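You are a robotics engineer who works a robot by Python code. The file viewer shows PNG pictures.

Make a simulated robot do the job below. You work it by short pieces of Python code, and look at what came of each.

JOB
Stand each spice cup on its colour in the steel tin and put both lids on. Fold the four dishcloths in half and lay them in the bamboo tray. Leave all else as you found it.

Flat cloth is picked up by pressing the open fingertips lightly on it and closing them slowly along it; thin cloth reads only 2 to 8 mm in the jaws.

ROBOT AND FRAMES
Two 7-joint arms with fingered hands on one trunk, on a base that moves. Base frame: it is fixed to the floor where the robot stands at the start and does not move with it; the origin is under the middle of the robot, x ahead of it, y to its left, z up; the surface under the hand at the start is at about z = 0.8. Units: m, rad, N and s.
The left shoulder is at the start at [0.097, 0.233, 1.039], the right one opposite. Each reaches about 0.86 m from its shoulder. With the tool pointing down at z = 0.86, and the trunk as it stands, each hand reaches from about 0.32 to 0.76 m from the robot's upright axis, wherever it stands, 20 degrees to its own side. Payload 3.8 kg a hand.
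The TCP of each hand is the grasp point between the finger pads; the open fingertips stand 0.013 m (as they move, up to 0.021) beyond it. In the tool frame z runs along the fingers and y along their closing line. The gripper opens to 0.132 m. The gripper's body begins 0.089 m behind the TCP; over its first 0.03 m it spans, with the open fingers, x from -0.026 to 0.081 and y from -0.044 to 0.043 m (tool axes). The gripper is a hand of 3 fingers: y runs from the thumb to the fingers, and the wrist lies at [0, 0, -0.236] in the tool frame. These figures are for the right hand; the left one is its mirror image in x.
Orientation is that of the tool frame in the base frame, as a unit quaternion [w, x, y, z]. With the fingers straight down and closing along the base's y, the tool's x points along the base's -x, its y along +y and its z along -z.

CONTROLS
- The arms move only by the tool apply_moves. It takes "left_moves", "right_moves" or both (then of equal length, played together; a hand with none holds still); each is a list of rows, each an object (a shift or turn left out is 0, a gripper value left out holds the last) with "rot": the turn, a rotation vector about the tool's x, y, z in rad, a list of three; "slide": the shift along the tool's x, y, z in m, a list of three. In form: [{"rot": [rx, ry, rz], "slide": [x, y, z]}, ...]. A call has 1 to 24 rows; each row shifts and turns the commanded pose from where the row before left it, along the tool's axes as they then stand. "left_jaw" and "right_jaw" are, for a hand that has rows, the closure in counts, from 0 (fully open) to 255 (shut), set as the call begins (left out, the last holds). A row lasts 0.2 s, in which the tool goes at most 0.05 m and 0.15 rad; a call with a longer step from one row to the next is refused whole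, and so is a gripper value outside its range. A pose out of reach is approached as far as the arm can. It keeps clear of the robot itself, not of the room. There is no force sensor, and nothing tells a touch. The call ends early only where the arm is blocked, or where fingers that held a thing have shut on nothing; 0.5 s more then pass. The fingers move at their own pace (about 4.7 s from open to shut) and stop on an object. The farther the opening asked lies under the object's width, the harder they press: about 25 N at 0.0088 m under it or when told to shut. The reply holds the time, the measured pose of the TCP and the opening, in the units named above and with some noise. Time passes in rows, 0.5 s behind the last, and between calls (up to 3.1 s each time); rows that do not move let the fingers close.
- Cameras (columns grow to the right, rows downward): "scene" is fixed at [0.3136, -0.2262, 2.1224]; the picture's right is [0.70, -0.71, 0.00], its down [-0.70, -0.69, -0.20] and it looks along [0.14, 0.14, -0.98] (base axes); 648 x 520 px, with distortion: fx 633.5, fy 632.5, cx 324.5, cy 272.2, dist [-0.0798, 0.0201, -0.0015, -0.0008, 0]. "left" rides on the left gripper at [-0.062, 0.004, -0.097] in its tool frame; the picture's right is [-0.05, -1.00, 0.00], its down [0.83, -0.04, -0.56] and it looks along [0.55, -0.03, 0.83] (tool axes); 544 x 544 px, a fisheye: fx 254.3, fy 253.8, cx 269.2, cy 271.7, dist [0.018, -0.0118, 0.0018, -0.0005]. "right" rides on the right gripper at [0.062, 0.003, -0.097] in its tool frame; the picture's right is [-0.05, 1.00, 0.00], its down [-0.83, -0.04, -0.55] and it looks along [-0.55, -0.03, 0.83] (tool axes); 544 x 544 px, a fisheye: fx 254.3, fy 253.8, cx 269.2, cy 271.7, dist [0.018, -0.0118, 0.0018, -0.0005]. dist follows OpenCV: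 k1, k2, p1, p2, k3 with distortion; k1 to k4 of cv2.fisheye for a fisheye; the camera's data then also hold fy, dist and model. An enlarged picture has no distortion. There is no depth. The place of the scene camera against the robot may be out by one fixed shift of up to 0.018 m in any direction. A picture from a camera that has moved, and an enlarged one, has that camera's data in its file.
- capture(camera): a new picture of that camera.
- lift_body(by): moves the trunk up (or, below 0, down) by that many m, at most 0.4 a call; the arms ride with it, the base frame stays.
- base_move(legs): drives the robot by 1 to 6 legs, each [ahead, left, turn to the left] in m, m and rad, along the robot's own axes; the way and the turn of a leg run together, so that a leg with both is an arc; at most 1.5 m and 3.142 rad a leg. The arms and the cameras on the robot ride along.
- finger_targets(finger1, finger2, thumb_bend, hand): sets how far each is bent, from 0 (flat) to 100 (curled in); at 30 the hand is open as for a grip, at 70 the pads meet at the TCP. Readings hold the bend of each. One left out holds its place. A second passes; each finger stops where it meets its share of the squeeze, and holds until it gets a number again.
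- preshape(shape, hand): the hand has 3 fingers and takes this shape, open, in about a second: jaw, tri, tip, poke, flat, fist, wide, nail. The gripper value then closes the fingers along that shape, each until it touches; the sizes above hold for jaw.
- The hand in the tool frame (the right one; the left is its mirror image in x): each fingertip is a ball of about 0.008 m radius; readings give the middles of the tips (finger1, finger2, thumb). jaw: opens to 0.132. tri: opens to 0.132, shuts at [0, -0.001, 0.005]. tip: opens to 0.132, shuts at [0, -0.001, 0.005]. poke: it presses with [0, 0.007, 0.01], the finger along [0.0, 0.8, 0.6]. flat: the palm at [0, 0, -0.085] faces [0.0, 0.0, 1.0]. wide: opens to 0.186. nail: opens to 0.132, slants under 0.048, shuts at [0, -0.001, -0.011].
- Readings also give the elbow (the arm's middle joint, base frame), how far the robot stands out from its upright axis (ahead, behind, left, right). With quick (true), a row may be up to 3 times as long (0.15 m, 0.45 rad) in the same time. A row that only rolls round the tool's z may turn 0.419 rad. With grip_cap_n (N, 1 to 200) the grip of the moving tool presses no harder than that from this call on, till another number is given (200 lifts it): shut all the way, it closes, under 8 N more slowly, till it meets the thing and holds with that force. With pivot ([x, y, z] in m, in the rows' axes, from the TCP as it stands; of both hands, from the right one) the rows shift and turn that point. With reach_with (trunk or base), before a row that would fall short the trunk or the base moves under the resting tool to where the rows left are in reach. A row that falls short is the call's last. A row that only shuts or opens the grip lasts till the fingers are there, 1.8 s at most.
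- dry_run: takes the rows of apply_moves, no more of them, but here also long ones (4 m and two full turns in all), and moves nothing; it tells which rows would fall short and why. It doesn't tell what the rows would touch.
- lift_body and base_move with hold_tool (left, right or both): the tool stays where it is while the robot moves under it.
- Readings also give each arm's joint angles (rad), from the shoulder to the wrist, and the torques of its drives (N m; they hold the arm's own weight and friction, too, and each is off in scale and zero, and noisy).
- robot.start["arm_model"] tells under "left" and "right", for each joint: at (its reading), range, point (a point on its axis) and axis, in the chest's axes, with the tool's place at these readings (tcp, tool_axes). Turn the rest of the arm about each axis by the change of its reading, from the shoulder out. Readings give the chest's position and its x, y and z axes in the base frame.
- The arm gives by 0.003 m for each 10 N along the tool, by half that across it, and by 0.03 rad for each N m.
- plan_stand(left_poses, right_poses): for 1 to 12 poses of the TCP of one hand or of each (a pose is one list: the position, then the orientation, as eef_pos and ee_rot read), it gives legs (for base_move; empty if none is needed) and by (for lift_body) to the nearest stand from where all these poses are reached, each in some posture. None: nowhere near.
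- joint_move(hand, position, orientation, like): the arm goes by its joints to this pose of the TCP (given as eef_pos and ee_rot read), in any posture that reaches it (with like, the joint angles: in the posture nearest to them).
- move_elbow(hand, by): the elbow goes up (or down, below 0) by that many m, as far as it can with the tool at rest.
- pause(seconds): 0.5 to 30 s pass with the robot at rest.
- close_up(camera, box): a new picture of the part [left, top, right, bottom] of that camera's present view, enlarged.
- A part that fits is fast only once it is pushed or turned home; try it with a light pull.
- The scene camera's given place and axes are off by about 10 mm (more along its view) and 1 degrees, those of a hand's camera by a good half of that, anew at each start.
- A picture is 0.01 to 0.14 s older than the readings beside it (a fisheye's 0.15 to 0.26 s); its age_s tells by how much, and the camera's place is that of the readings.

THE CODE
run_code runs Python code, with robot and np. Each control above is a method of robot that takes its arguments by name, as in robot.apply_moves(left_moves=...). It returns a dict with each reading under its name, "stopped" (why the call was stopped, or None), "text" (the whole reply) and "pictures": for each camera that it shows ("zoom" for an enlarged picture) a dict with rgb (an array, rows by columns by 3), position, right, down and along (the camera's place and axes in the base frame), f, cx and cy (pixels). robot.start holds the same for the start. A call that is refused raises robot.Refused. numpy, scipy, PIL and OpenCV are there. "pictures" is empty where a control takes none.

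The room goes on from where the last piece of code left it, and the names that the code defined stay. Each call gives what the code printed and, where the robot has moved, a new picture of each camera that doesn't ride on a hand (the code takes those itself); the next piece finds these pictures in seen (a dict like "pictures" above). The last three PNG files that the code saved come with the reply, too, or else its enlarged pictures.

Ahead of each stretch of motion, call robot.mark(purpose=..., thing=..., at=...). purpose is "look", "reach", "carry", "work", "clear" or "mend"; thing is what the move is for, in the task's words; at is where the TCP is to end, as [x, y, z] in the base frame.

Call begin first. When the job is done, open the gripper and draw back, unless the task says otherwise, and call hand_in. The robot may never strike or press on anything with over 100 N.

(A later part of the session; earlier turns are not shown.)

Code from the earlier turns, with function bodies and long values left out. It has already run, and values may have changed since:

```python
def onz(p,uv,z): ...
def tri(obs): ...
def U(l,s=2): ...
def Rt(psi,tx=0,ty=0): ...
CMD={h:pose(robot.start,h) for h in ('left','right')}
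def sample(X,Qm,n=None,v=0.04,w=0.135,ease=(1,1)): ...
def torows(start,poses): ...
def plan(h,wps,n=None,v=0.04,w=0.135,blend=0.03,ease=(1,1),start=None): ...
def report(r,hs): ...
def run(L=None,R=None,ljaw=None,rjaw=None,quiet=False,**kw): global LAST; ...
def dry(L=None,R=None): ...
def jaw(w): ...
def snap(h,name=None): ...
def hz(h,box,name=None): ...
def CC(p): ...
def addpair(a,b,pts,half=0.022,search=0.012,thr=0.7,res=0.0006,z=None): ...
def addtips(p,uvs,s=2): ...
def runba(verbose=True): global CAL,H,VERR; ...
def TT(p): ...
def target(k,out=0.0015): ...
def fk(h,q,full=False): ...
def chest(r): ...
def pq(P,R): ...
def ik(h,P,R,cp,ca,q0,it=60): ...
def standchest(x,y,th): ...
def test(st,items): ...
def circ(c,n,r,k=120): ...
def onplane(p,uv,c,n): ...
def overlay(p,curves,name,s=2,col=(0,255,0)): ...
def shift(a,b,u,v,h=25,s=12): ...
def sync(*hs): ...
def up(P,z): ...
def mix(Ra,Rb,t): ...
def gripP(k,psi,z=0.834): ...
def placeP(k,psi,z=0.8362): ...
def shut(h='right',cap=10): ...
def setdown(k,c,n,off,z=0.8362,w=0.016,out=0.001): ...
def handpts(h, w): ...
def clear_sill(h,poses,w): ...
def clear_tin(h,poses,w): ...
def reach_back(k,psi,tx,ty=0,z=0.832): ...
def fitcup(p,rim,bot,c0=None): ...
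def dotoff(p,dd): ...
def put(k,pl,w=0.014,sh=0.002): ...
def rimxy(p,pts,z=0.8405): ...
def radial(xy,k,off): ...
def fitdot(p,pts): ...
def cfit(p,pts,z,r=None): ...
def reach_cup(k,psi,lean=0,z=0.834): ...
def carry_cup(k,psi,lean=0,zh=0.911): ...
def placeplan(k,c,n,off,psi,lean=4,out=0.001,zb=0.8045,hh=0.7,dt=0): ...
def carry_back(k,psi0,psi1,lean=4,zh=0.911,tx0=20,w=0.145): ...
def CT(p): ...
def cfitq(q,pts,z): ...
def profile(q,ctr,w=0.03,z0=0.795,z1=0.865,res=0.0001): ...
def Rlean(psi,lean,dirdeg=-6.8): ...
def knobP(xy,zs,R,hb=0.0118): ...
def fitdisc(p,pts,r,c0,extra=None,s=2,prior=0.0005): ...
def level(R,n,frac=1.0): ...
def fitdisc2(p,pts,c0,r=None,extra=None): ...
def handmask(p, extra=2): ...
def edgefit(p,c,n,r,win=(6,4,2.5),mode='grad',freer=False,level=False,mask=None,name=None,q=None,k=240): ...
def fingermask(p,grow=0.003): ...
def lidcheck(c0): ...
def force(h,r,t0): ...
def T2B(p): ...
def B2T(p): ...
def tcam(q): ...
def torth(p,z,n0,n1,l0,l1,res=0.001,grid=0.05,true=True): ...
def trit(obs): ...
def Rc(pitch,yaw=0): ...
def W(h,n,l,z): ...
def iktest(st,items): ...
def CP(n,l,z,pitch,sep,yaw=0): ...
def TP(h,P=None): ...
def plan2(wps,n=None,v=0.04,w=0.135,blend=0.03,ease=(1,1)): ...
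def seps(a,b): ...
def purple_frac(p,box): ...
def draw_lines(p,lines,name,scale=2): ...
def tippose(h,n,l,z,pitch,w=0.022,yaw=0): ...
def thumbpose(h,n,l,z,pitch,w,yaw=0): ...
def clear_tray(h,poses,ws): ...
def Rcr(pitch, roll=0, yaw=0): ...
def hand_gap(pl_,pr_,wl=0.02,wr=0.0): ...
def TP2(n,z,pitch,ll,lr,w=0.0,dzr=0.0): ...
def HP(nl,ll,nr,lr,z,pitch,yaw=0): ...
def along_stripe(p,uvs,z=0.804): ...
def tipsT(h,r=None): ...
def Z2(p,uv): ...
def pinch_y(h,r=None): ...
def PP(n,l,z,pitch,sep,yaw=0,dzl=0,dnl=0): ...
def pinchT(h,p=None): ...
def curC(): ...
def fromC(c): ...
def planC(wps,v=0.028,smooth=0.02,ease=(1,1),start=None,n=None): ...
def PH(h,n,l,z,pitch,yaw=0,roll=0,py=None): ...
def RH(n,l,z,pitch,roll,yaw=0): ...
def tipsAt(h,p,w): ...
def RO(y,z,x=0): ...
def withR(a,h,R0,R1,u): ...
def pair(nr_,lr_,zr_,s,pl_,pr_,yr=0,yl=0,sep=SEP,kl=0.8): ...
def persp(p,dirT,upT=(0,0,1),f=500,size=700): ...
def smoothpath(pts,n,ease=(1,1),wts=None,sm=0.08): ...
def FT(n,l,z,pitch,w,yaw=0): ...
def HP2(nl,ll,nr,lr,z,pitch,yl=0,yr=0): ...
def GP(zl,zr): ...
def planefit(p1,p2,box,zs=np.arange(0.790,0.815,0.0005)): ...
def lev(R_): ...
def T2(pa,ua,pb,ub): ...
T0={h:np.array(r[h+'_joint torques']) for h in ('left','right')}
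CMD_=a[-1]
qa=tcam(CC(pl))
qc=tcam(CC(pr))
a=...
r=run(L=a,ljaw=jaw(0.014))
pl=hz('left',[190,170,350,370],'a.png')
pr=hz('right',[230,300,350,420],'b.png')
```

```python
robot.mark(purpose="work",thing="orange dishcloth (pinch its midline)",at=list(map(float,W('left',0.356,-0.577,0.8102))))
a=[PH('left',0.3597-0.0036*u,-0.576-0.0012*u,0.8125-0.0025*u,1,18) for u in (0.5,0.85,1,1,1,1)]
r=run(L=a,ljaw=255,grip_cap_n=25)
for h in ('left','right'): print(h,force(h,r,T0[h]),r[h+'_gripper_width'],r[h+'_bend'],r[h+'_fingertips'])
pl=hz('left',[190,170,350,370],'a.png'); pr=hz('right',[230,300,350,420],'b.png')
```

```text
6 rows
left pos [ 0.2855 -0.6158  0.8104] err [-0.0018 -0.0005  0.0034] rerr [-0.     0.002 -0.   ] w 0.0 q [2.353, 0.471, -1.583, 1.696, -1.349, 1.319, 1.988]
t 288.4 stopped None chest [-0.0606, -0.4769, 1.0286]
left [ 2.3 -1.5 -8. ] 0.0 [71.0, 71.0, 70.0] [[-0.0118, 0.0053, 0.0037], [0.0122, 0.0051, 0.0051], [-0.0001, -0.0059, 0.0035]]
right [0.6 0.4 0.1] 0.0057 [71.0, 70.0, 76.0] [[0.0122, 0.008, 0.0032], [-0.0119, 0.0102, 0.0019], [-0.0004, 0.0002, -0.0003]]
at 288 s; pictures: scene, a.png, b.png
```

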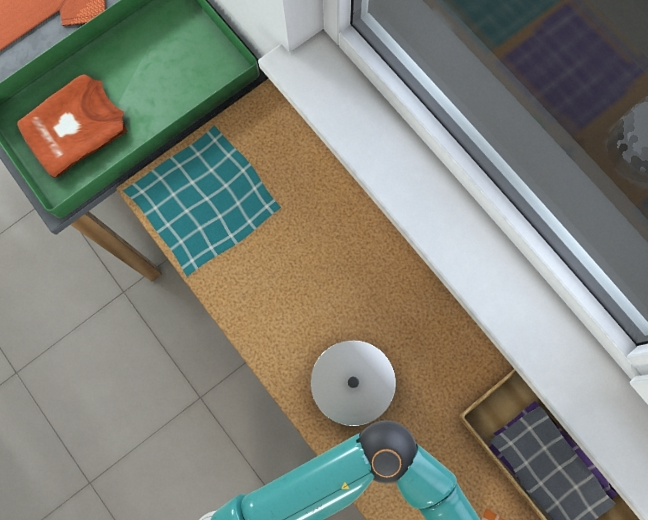

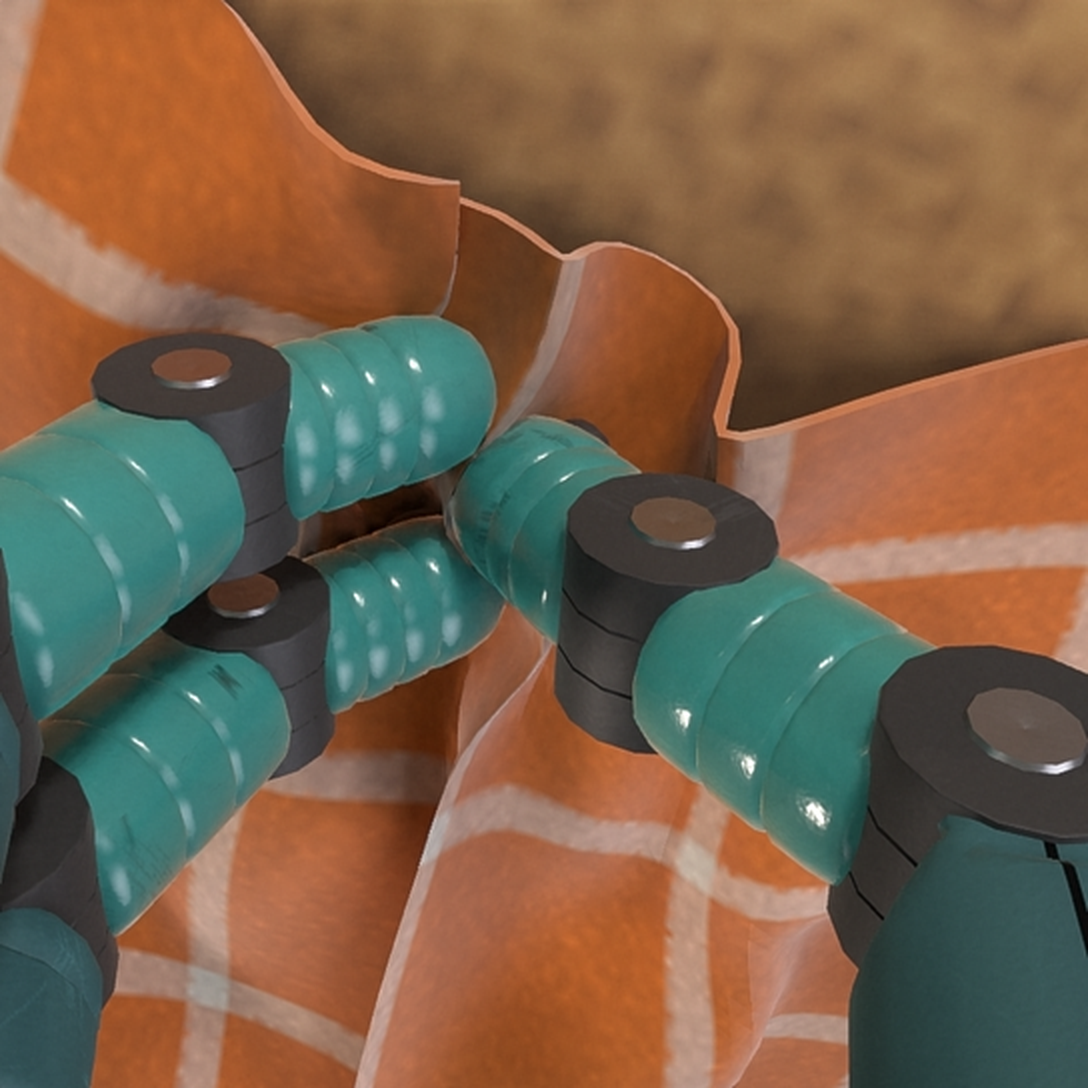

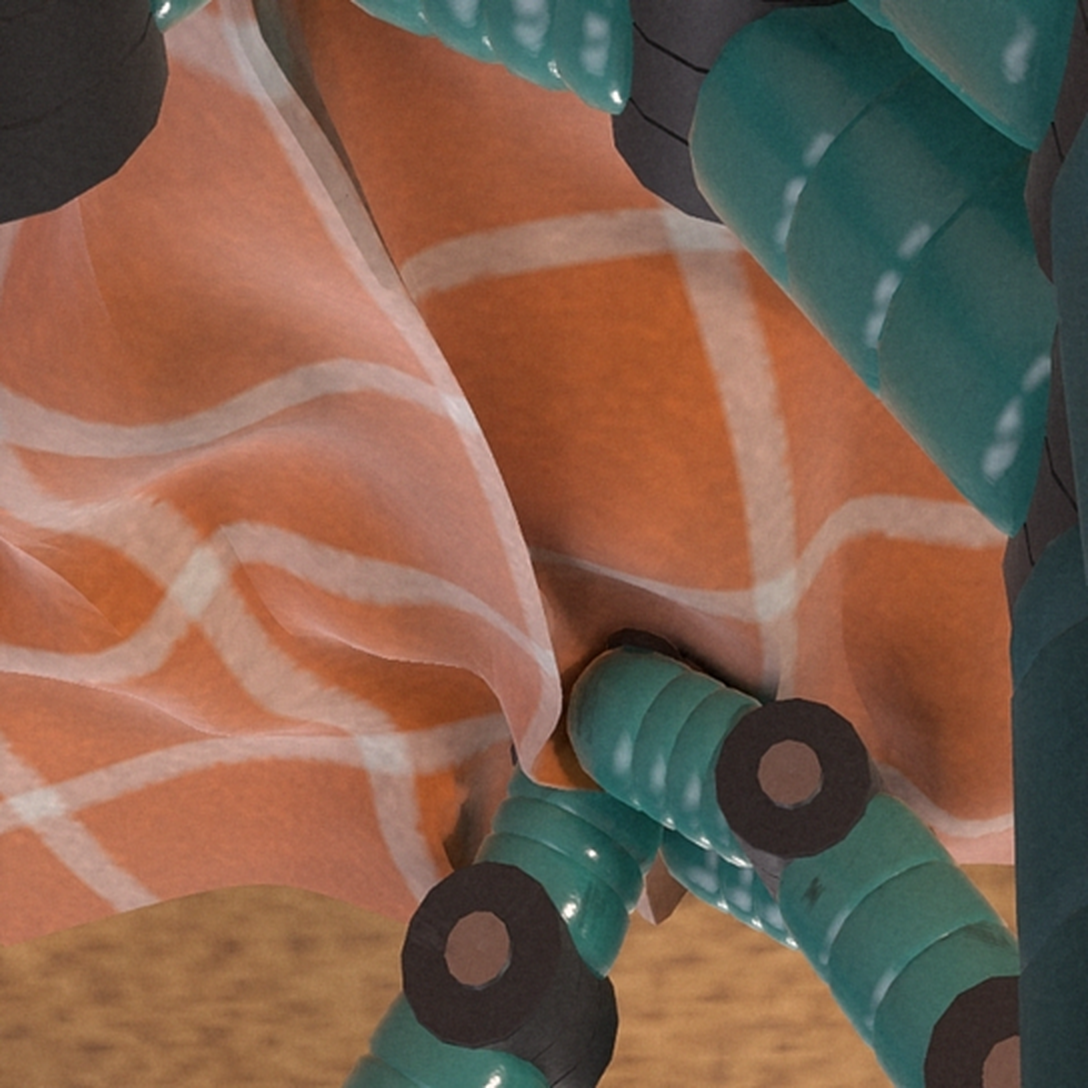

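```python
robot.mark(purpose="work",thing="orange dishcloth (lift by its midline to fold it)",at=list(map(float,W('left',0.357,-0.578,0.836))))
a=[PH('left',0.3555,l_,z,1,y_) for z,l_,y_ in ((0.8115,-0.5772,18),(0.8125,-0.5772,18),(0.8132,-0.5772,18),(0.8136,-0.5772,18),(0.815,-0.5773,18),(0.819,-0.5775,17),(0.825,-0.578,15),(0.831,-0.578,13),(0.835,-0.578,12))]
r=run(L=a)
for h in ('left','right'): print(h,force(h,r,T0[h]),r[h+'_gripper_width'],r[h+'_bend'],r[h+'_fingertips'])
pl=hz('left',[170,130,370,420],'a.png'); pr=hz('right',[220,310,360,450],'b.png')
```

```text
9 rows
left pos [ 0.2861 -0.6159  0.8319] err [-0.0005  0.0001 -0.0001] rerr [ 0.001  0.002 -0.   ] w 0.0 q [2.374, 0.487, -1.546, 1.693, -1.321, 1.36, 1.874]
t 290.6 stopped None chest [-0.06, -0.4771, 1.0286]
left [ 0.  -1.1  0.1] 0.0 [71.0, 71.0, 70.0] [[-0.0125, 0.0051, 0.0041], [0.0122, 0.0051, 0.0051], [-0.0001, -0.0059, 0.0035]]
right [ 0.8  0.8 -1.3] 0.0057 [71.0, 70.0, 76.0] [[0.0122, 0.008, 0.0032], [-0.0119, 0.0102, 0.0019], [-0.0004, 0.0002, -0.0003]]
at 291 s; pictures: scene, a.png, b.png
```

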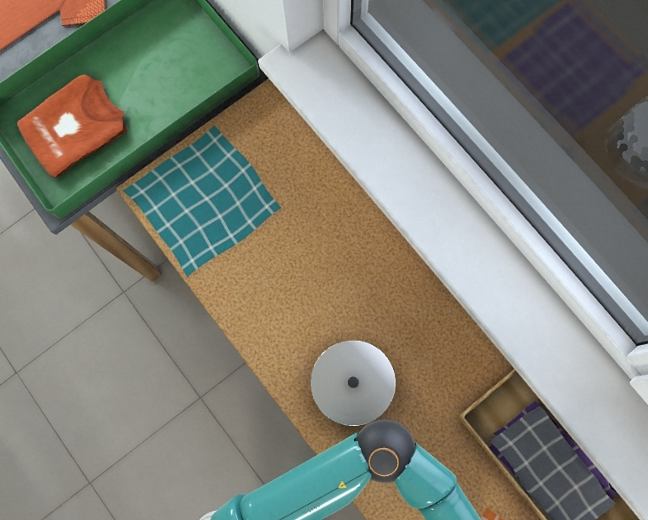

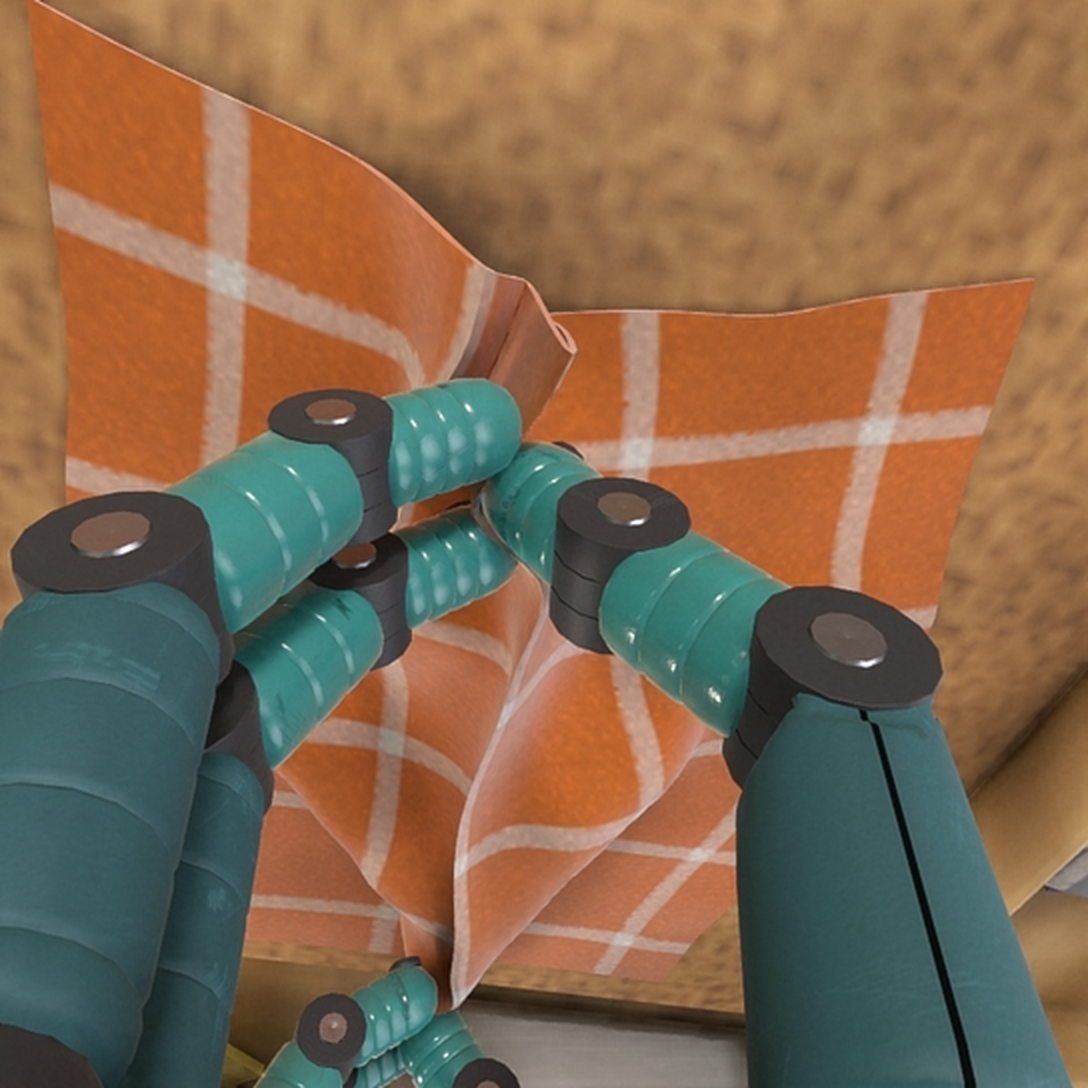

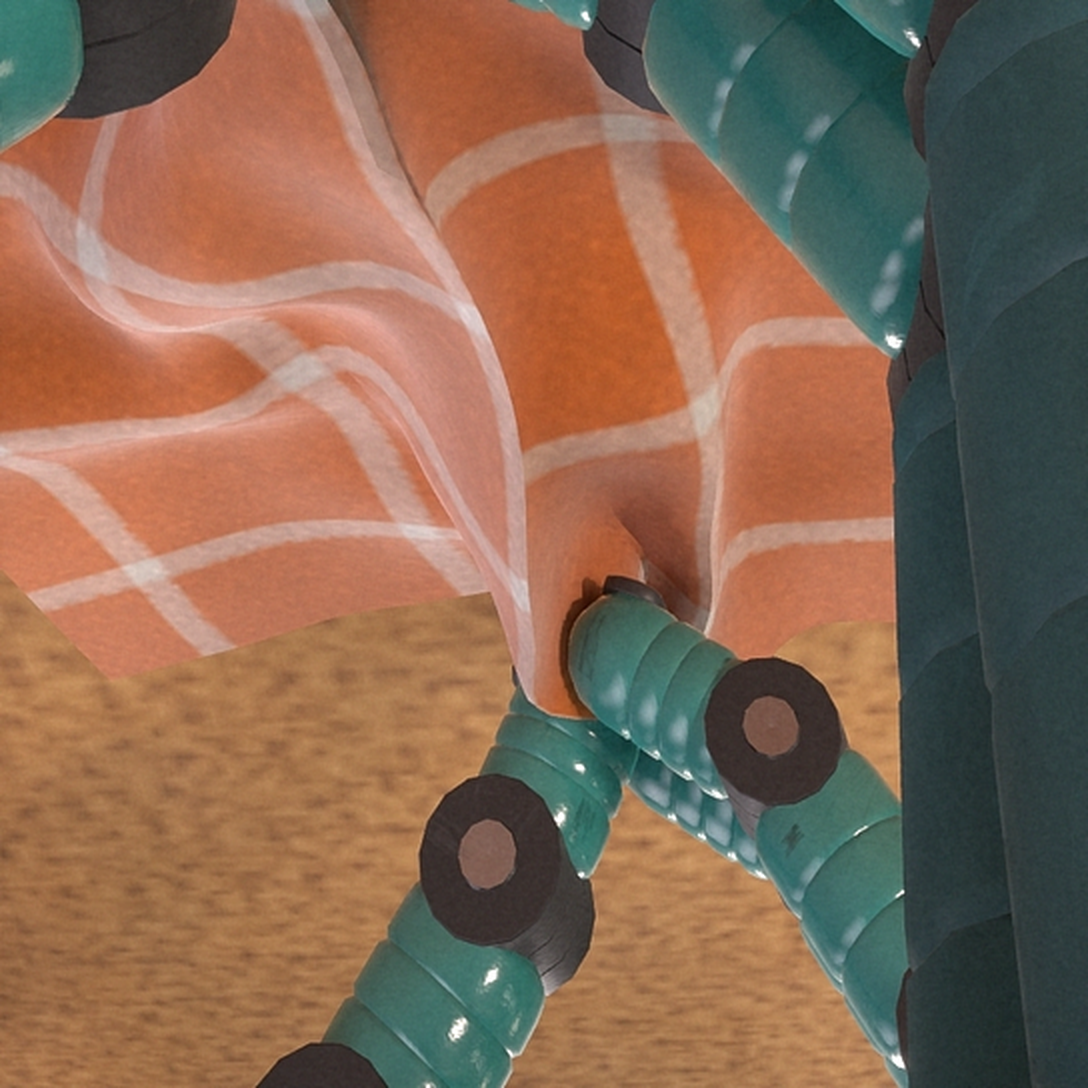

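```python
PY={h:pinch_y(h) for h in ('left','right')}; c=curC(); print(PY,c.round(4))
RL,RR=CMD['left'][1],CMD['right'][1]
a,b,C=planC([(c[0],c[1],0.87,0.7,0.162,-0.012),(0.368,c[1],0.948,0.7,0.165,0.0)],v=0.017,smooth=0.012)
u=np.linspace(0,1,len(a)+1)[1:]*1.3
a=withR(a,'left',RL,Rc(0.7,0),u); b=withR(b,'right',RR,Rc(0.7,0),u)
robot.mark(purpose="work",thing="orange dishcloth (lift by its midline to fold it)",at=list(map(float,a[-1][0])))
print(len(a))
r=run(L=a,R=b)
for h in ('left','right'): print(h,r[h+'_gripper_width'],r[h+'_bend'])
pl=hz('left',[150,130,390,470],'a.png'); pr=hz('right',[150,130,390,470],'b.png')
```

```text
{'left': np.float64(-0.00039999999999999975), 'right': np.float64(0.0046500000000000005)} [ 0.3661 -0.6567  0.8365  0.689   0.1576 -0.0204 -0.003   0.5784]
8
8 rows
left pos [ 0.2994 -0.6138  0.945 ] err [ 0.0004 -0.0001  0.    ] rerr [-0.001 -0.003 -0.   ] w 0.0 q [2.498, 0.541, -1.4, 1.569, -1.175, 1.564, 1.562]
right pos [ 0.2814 -0.7776  0.95  ] err [-0.0001  0.      0.0007] rerr [-0.001 -0.     0.003] w 0.0057 q [2.229, 1.606, -1.26, 2.114, 1.974, -1.702, -2.087]
t 292.7 stopped None chest [-0.06, -0.4771, 1.0286]
left 0.0 [71.0, 71.0, 70.0]
right 0.0057 [71.0, 70.0, 76.0]
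at 293 s; pictures: scene, a.png, b.png
```

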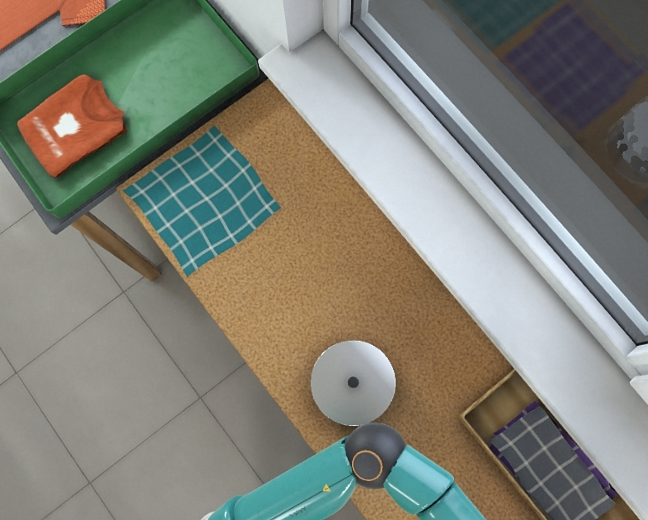

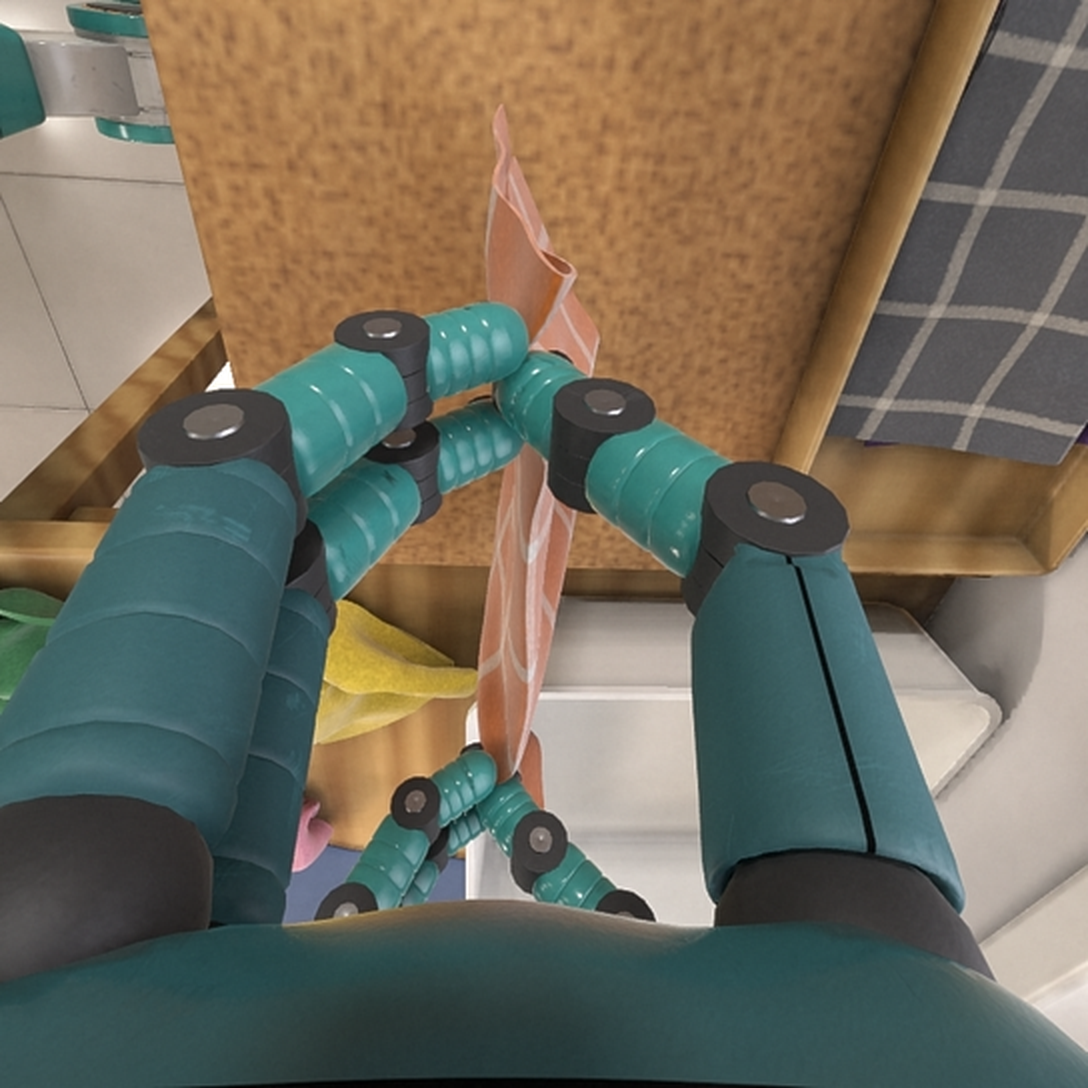

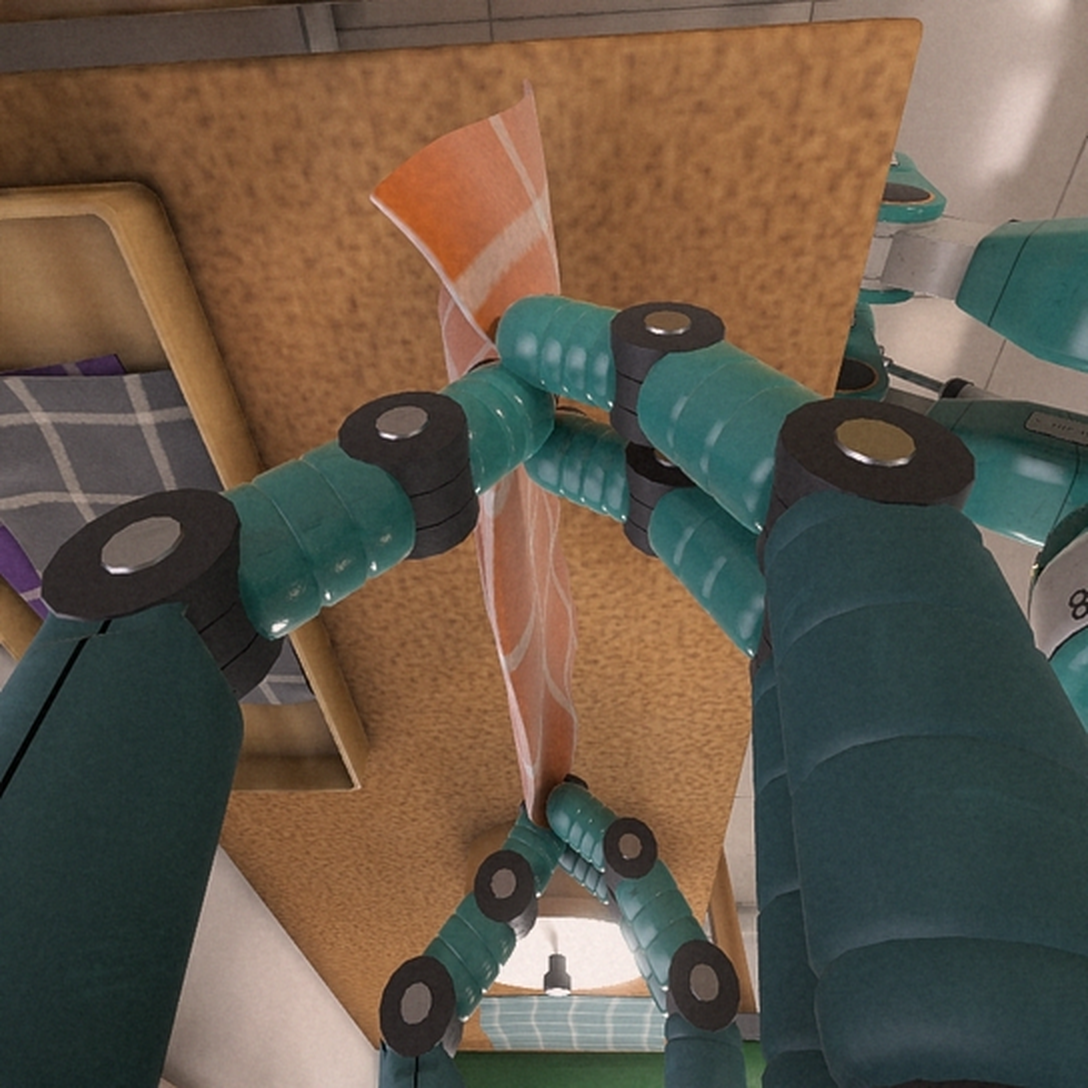

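```python
LC=-0.551; S=0.165
wps=[(0.425,LC,0.950,18,S),(0.447,LC,0.926,20,S),(0.485,LC,0.912,20,S),(0.545,LC,0.888,20,S),(0.577,LC,0.868,21,S),(0.601,LC,0.854,24,S)]
a,b,C=planC(wps,v=0.021,smooth=0.014)
print(len(a)); print(C[:,:4].round(3))
for h,p in (('left',a),('right',b)): print(h,clear_sill(h,p,0.005).min(),clear_tray(h,p,[0.005]*len(p)).min())
d=dry(L=a[:24],R=b[:24]); print(d['text'][:400])
```

```text
17
[[ 0.372 -0.648  0.948  2.052]
 [ 0.381 -0.633  0.948  4.606]
 [ 0.391 -0.614  0.949  7.61 ]
 [ 0.401 -0.596  0.949 10.614]
 [ 0.411 -0.578  0.949 13.618]
 [ 0.42  -0.559  0.95  16.62 ]
 [ 0.433 -0.551  0.942 18.694]
 [ 0.447 -0.551  0.927 19.86 ]
 [ 0.466 -0.551  0.919 20.   ]
 [ 0.486 -0.551  0.912 20.   ]
 [ 0.505 -0.551  0.904 20.   ]
 [ 0.524 -0.551  0.896 20.   ]
 [ 0.544 -0.551  0.888 20.04 ]
 [ 0.562 -0.551  0.878 20.52 ]
 [ 0.579 -0.551  0.867 21.376]
 [ 0.594 -0.551  0.858 23.099]
 [ 0.601 -0.551  0.854 24.   ]]
left 18 38
right 13 42
every row is in reach
left fingertips at the last pose, as now bent (base frame): [[0.542, -0.524, 0.845], [0.539, -0.548, 0.844], [0.549, -0.537, 0.849]]
right fingertips at the last pose, as now bent (base frame): [[0.518, -0.711, 0.852], [0.518, -0.687, 0.852], [0.525, -0.7, 0.857]]
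every row is in reach
left fingertips at the last pose, as now bent (base frame): [[0.542, -0.524, 0.845], [0.539, -0.548, 0.844], [0.549, -0.537, 0.849]]
right fingertips at the last pose, as now bent (base frame): [[0.518, -0.711, 0.852], [0.518, -0.687, 0.852], [0.525, -0.7, 0.857]]
at 294 s; pictures: scene
```

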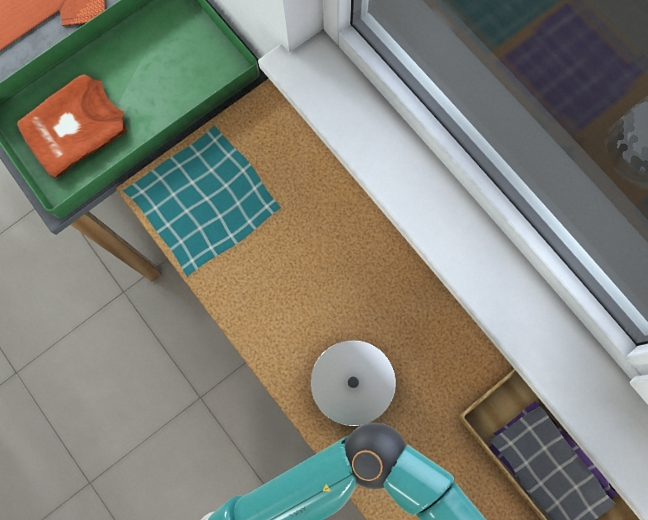

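```python
wps=[(0.405,-0.566,0.950,13,S),(0.428,LC,0.947,19,S),(0.447,LC,0.926,20,S),(0.485,LC,0.912,20,S),(0.545,LC,0.888,20,S),(0.577,LC,0.868,21,S),(0.601,LC,0.854,24,S)]
a,b,C=planC(wps,v=0.020,smooth=0.016)
print(len(a),[ (h,clear_sill(h,p,0.005).min()) for h,p in (('left',a),('right',b))])
robot.mark(purpose="carry",thing="folded orange dishcloth into the bamboo tray",at=list(map(float,a[-1][0])))
r=run(L=a,R=b)
for h in ('left','right'): print(h,r[h+'_gripper_width'],r[h+'_bend'])
pl=hz('left',[90,110,400,470],'a.png'); pr=hz('right',[140,110,450,470],'b.png')
```

```text
18 [('left', np.int64(18)), ('right', np.int64(13))]
18 rows
left pos [ 0.5431 -0.5365  0.8507] err [ 0.0002 -0.0002 -0.0001] rerr [ 0.004  0.004 -0.002] w 0.0 q [2.276, 0.689, -1.6, 1.379, -1.695, 1.251, 1.225]
right pos [ 0.5253 -0.6994  0.8569] err [ 0.0003  0.0008 -0.0002] rerr [-0.001 -0.001 -0.   ] w 0.0055 q [2.086, 1.07, -1.398, 1.614, 1.354, -1.309, -2.072]
t 297.6 stopped None chest [-0.0603, -0.4773, 1.0296]
left 0.0 [71.0, 71.0, 70.0]
right 0.0055 [71.0, 70.0, 76.0]
at 298 s; pictures: scene, a.png, b.png
```

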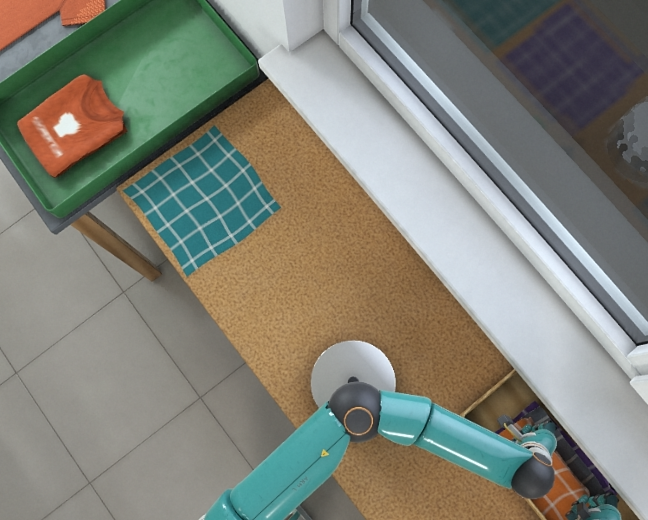

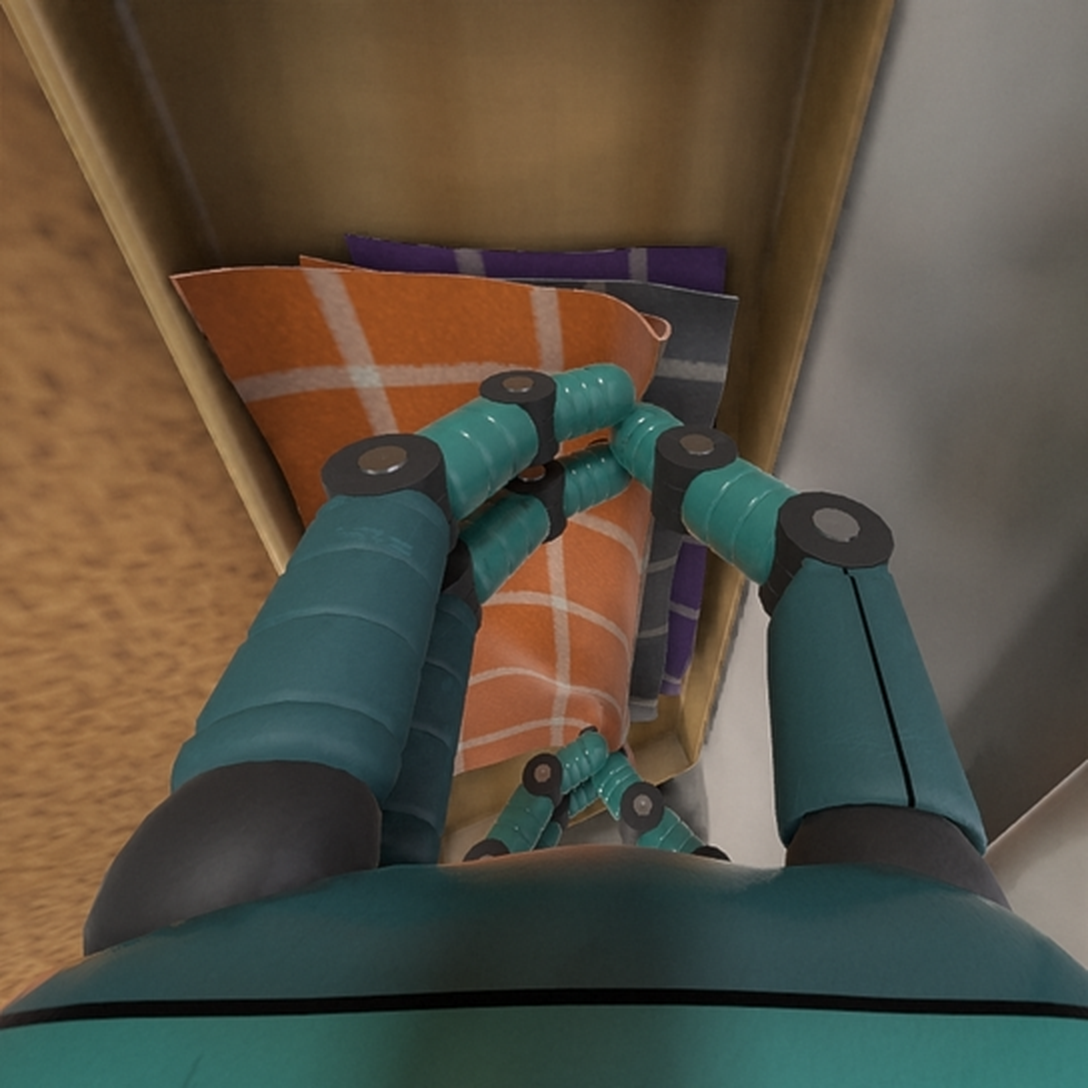

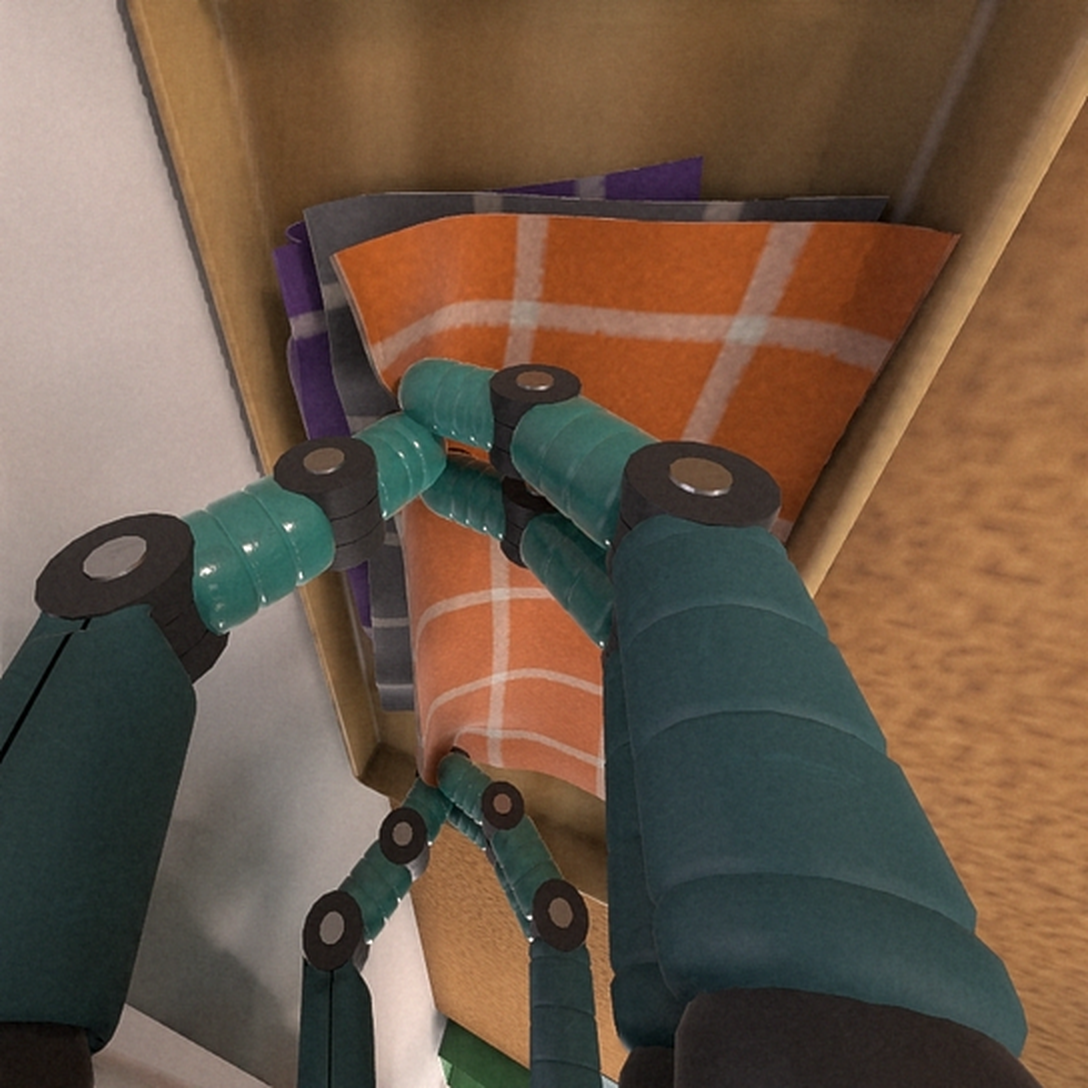

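```python
ql=tcam(CC(pl)); qr=tcam(CC(pr))
for z in (0.818,0.824,0.830):
    print(z,'L top',onz(ql,U([[170,277]]),z).round(3),'L low',onz(ql,U([[301,257]]),z).round(3),'R top',onz(qr,U([[961,234]]),z).round(3),'grey R',onz(qr,U([[888,197]]),z).round(3))
for n_,z,p_ in ((0.610,0.851,27),(0.613,0.850,30),(0.616,0.849,33),(0.622,0.847,36),(0.626,0.846,38)):
    A,B=fromC(np.r_[n_,LC,z,p_,S,0,0,0])
    print(n_,p_,[ (clear_sill(h,[P],w)[0],clear_tray(h,[P],[w])[0]) for h,P in (('left',A),('right',B)) for w in (0.005,0.02)])
pl2=hz('left',[90,170,230,280],'a.png'); pr2=hz('right',[320,150,450,280],'b.png')
```

```text
0.818 L top [[ 0.518 -0.432  0.818]] L low [[ 0.541 -0.429  0.818]] R top [[ 0.514 -0.671  0.818]] grey R [[ 0.526 -0.676  0.818]]
0.824 L top [[ 0.52  -0.43   0.824]] L low [[ 0.542 -0.427  0.824]] R top [[ 0.517 -0.672  0.824]] grey R [[ 0.528 -0.677  0.824]]
0.83 L top [[ 0.522 -0.429  0.83 ]] L low [[ 0.542 -0.426  0.83 ]] R top [[ 0.519 -0.673  0.83 ]] grey R [[ 0.53  -0.678  0.83 ]]
0.61 27 [(np.int64(16), np.int64(37)), (np.int64(16), np.int64(36)), (np.int64(11), np.int64(42)), (np.int64(10), np.int64(41))]
0.613 30 [(np.int64(18), np.int64(35)), (np.int64(17), np.int64(34)), (np.int64(12), np.int64(40)), (np.int64(11), np.int64(39))]
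0.616 33 [(np.int64(20), np.int64(34)), (np.int64(19), np.int64(33)), (np.int64(14), np.int64(39)), (np.int64(13), np.int64(38))]
0.622 36 [(np.int64(21), np.int64(35)), (np.int64(20), np.int64(34)), (np.int64(14), np.int64(40)), (np.int64(13), np.int64(39))]
0.626 38 [(np.int64(21), np.int64(37)), (np.int64(20), np.int64(35)), (np.int64(14), np.int64(42)), (np.int64(14), np.int64(40))]
at 298 s; pictures: a.png, b.png
```

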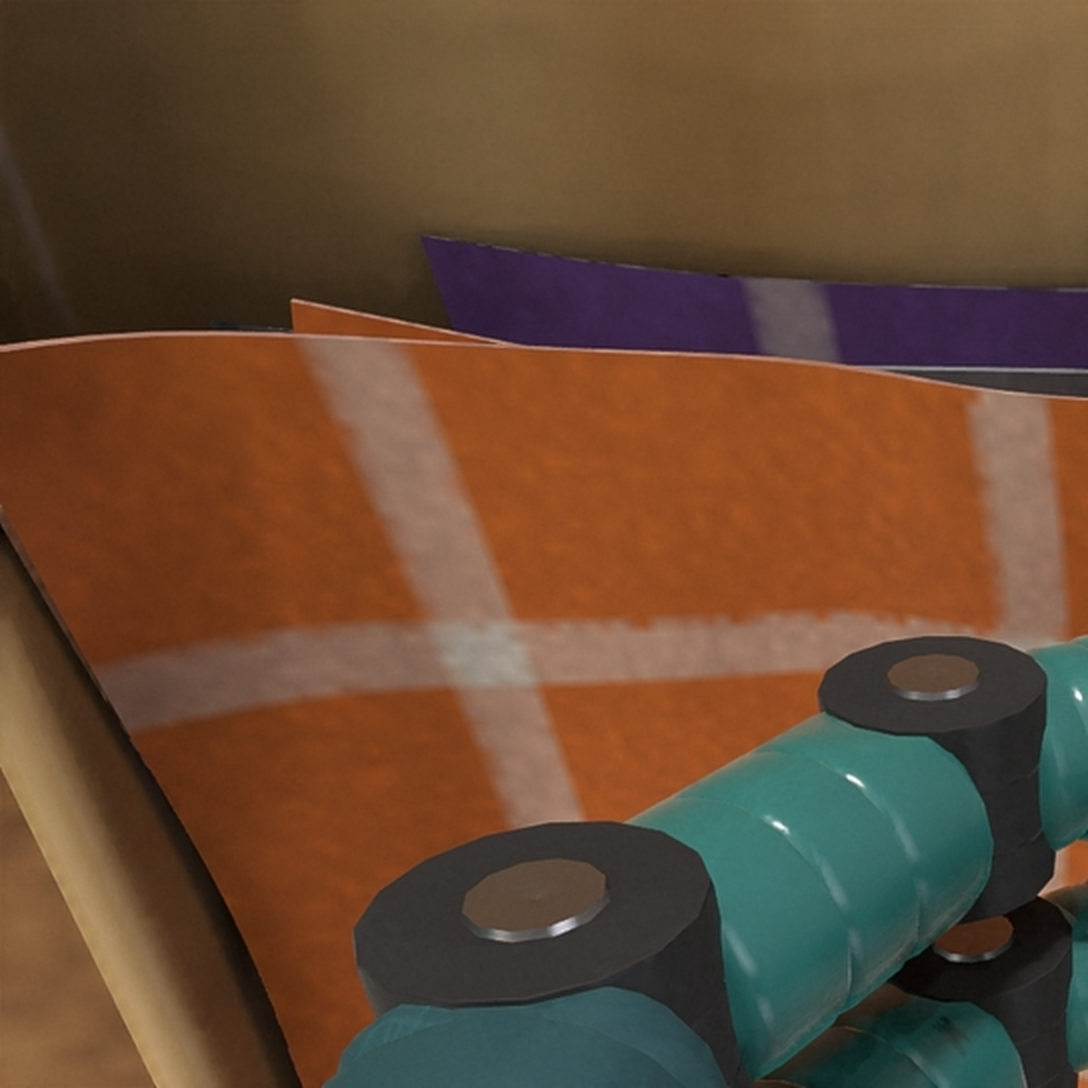

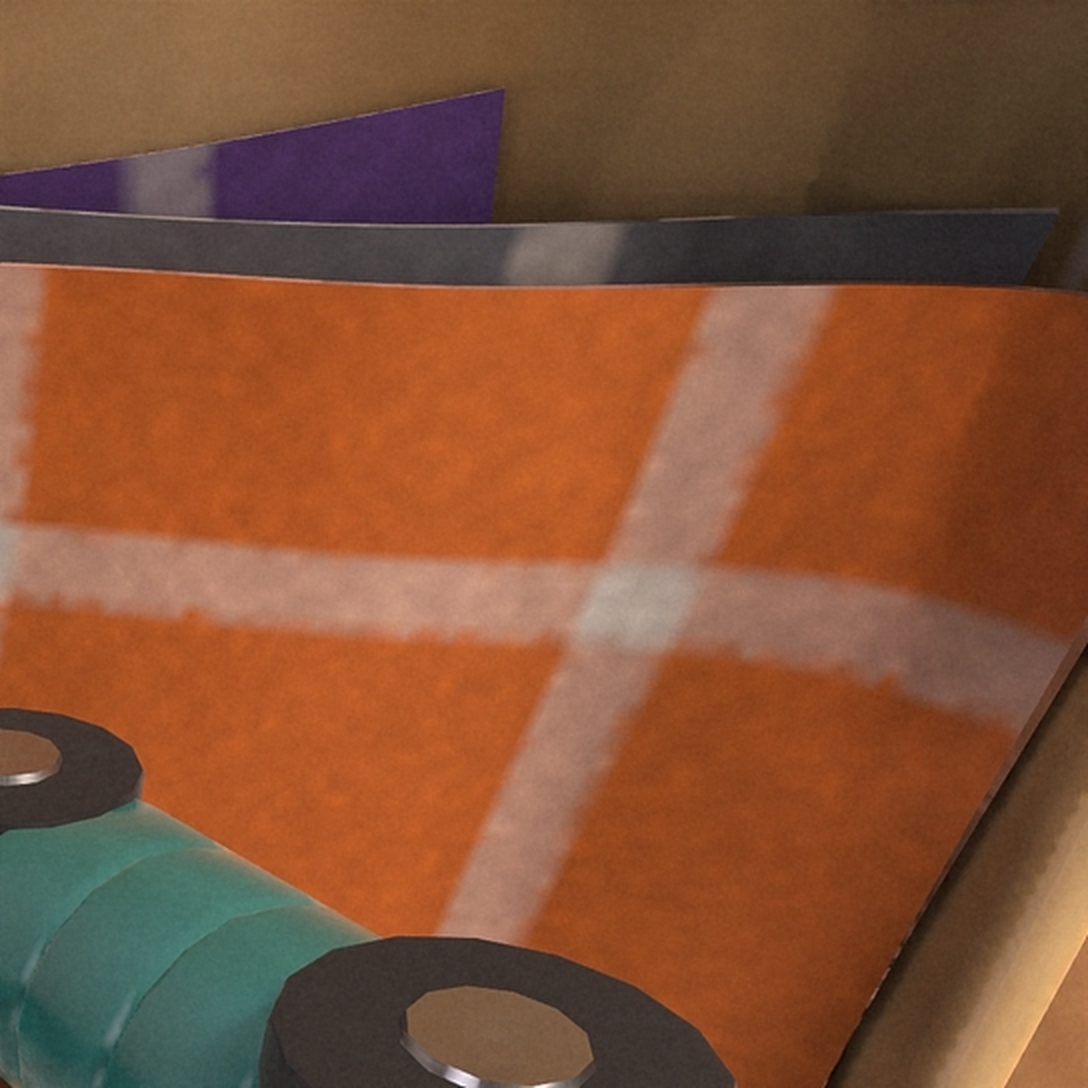

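```python
pl3=hz('left',[240,195,320,275],'a.png'); pr3=hz('right',[225,345,305,425],'b.png'); pr4=hz('right',[190,180,290,280],'c.png')
for z in (0.818,0.824,0.83): print(z,onz(ql,U([[320,272],[367,378],[543,292],[552,365]]),z).round(3).tolist(),onz(qr,U([[793,224],[750,328],[533,216],[525,315]]),z).round(3).tolist())
```

```text
0.818 [[0.543, -0.432, 0.818], [0.547, -0.457, 0.818], [0.592, -0.439, 0.818], [0.594, -0.46, 0.818]] [[0.539, -0.672, 0.818], [0.541, -0.652, 0.818], [0.588, -0.673, 0.818], [0.589, -0.651, 0.818]]
0.824 [[0.544, -0.43, 0.824], [0.547, -0.455, 0.824], [0.591, -0.437, 0.824], [0.592, -0.457, 0.824]] [[0.54, -0.673, 0.824], [0.542, -0.654, 0.824], [0.587, -0.674, 0.824], [0.587, -0.653, 0.824]]
0.83 [[0.545, -0.429, 0.83], [0.548, -0.452, 0.83], [0.589, -0.435, 0.83], [0.591, -0.454, 0.83]] [[0.541, -0.674, 0.83], [0.543, -0.656, 0.83], [0.585, -0.675, 0.83], [0.586, -0.655, 0.83]]
at 298 s; pictures: a.png, b.png, c.png
```

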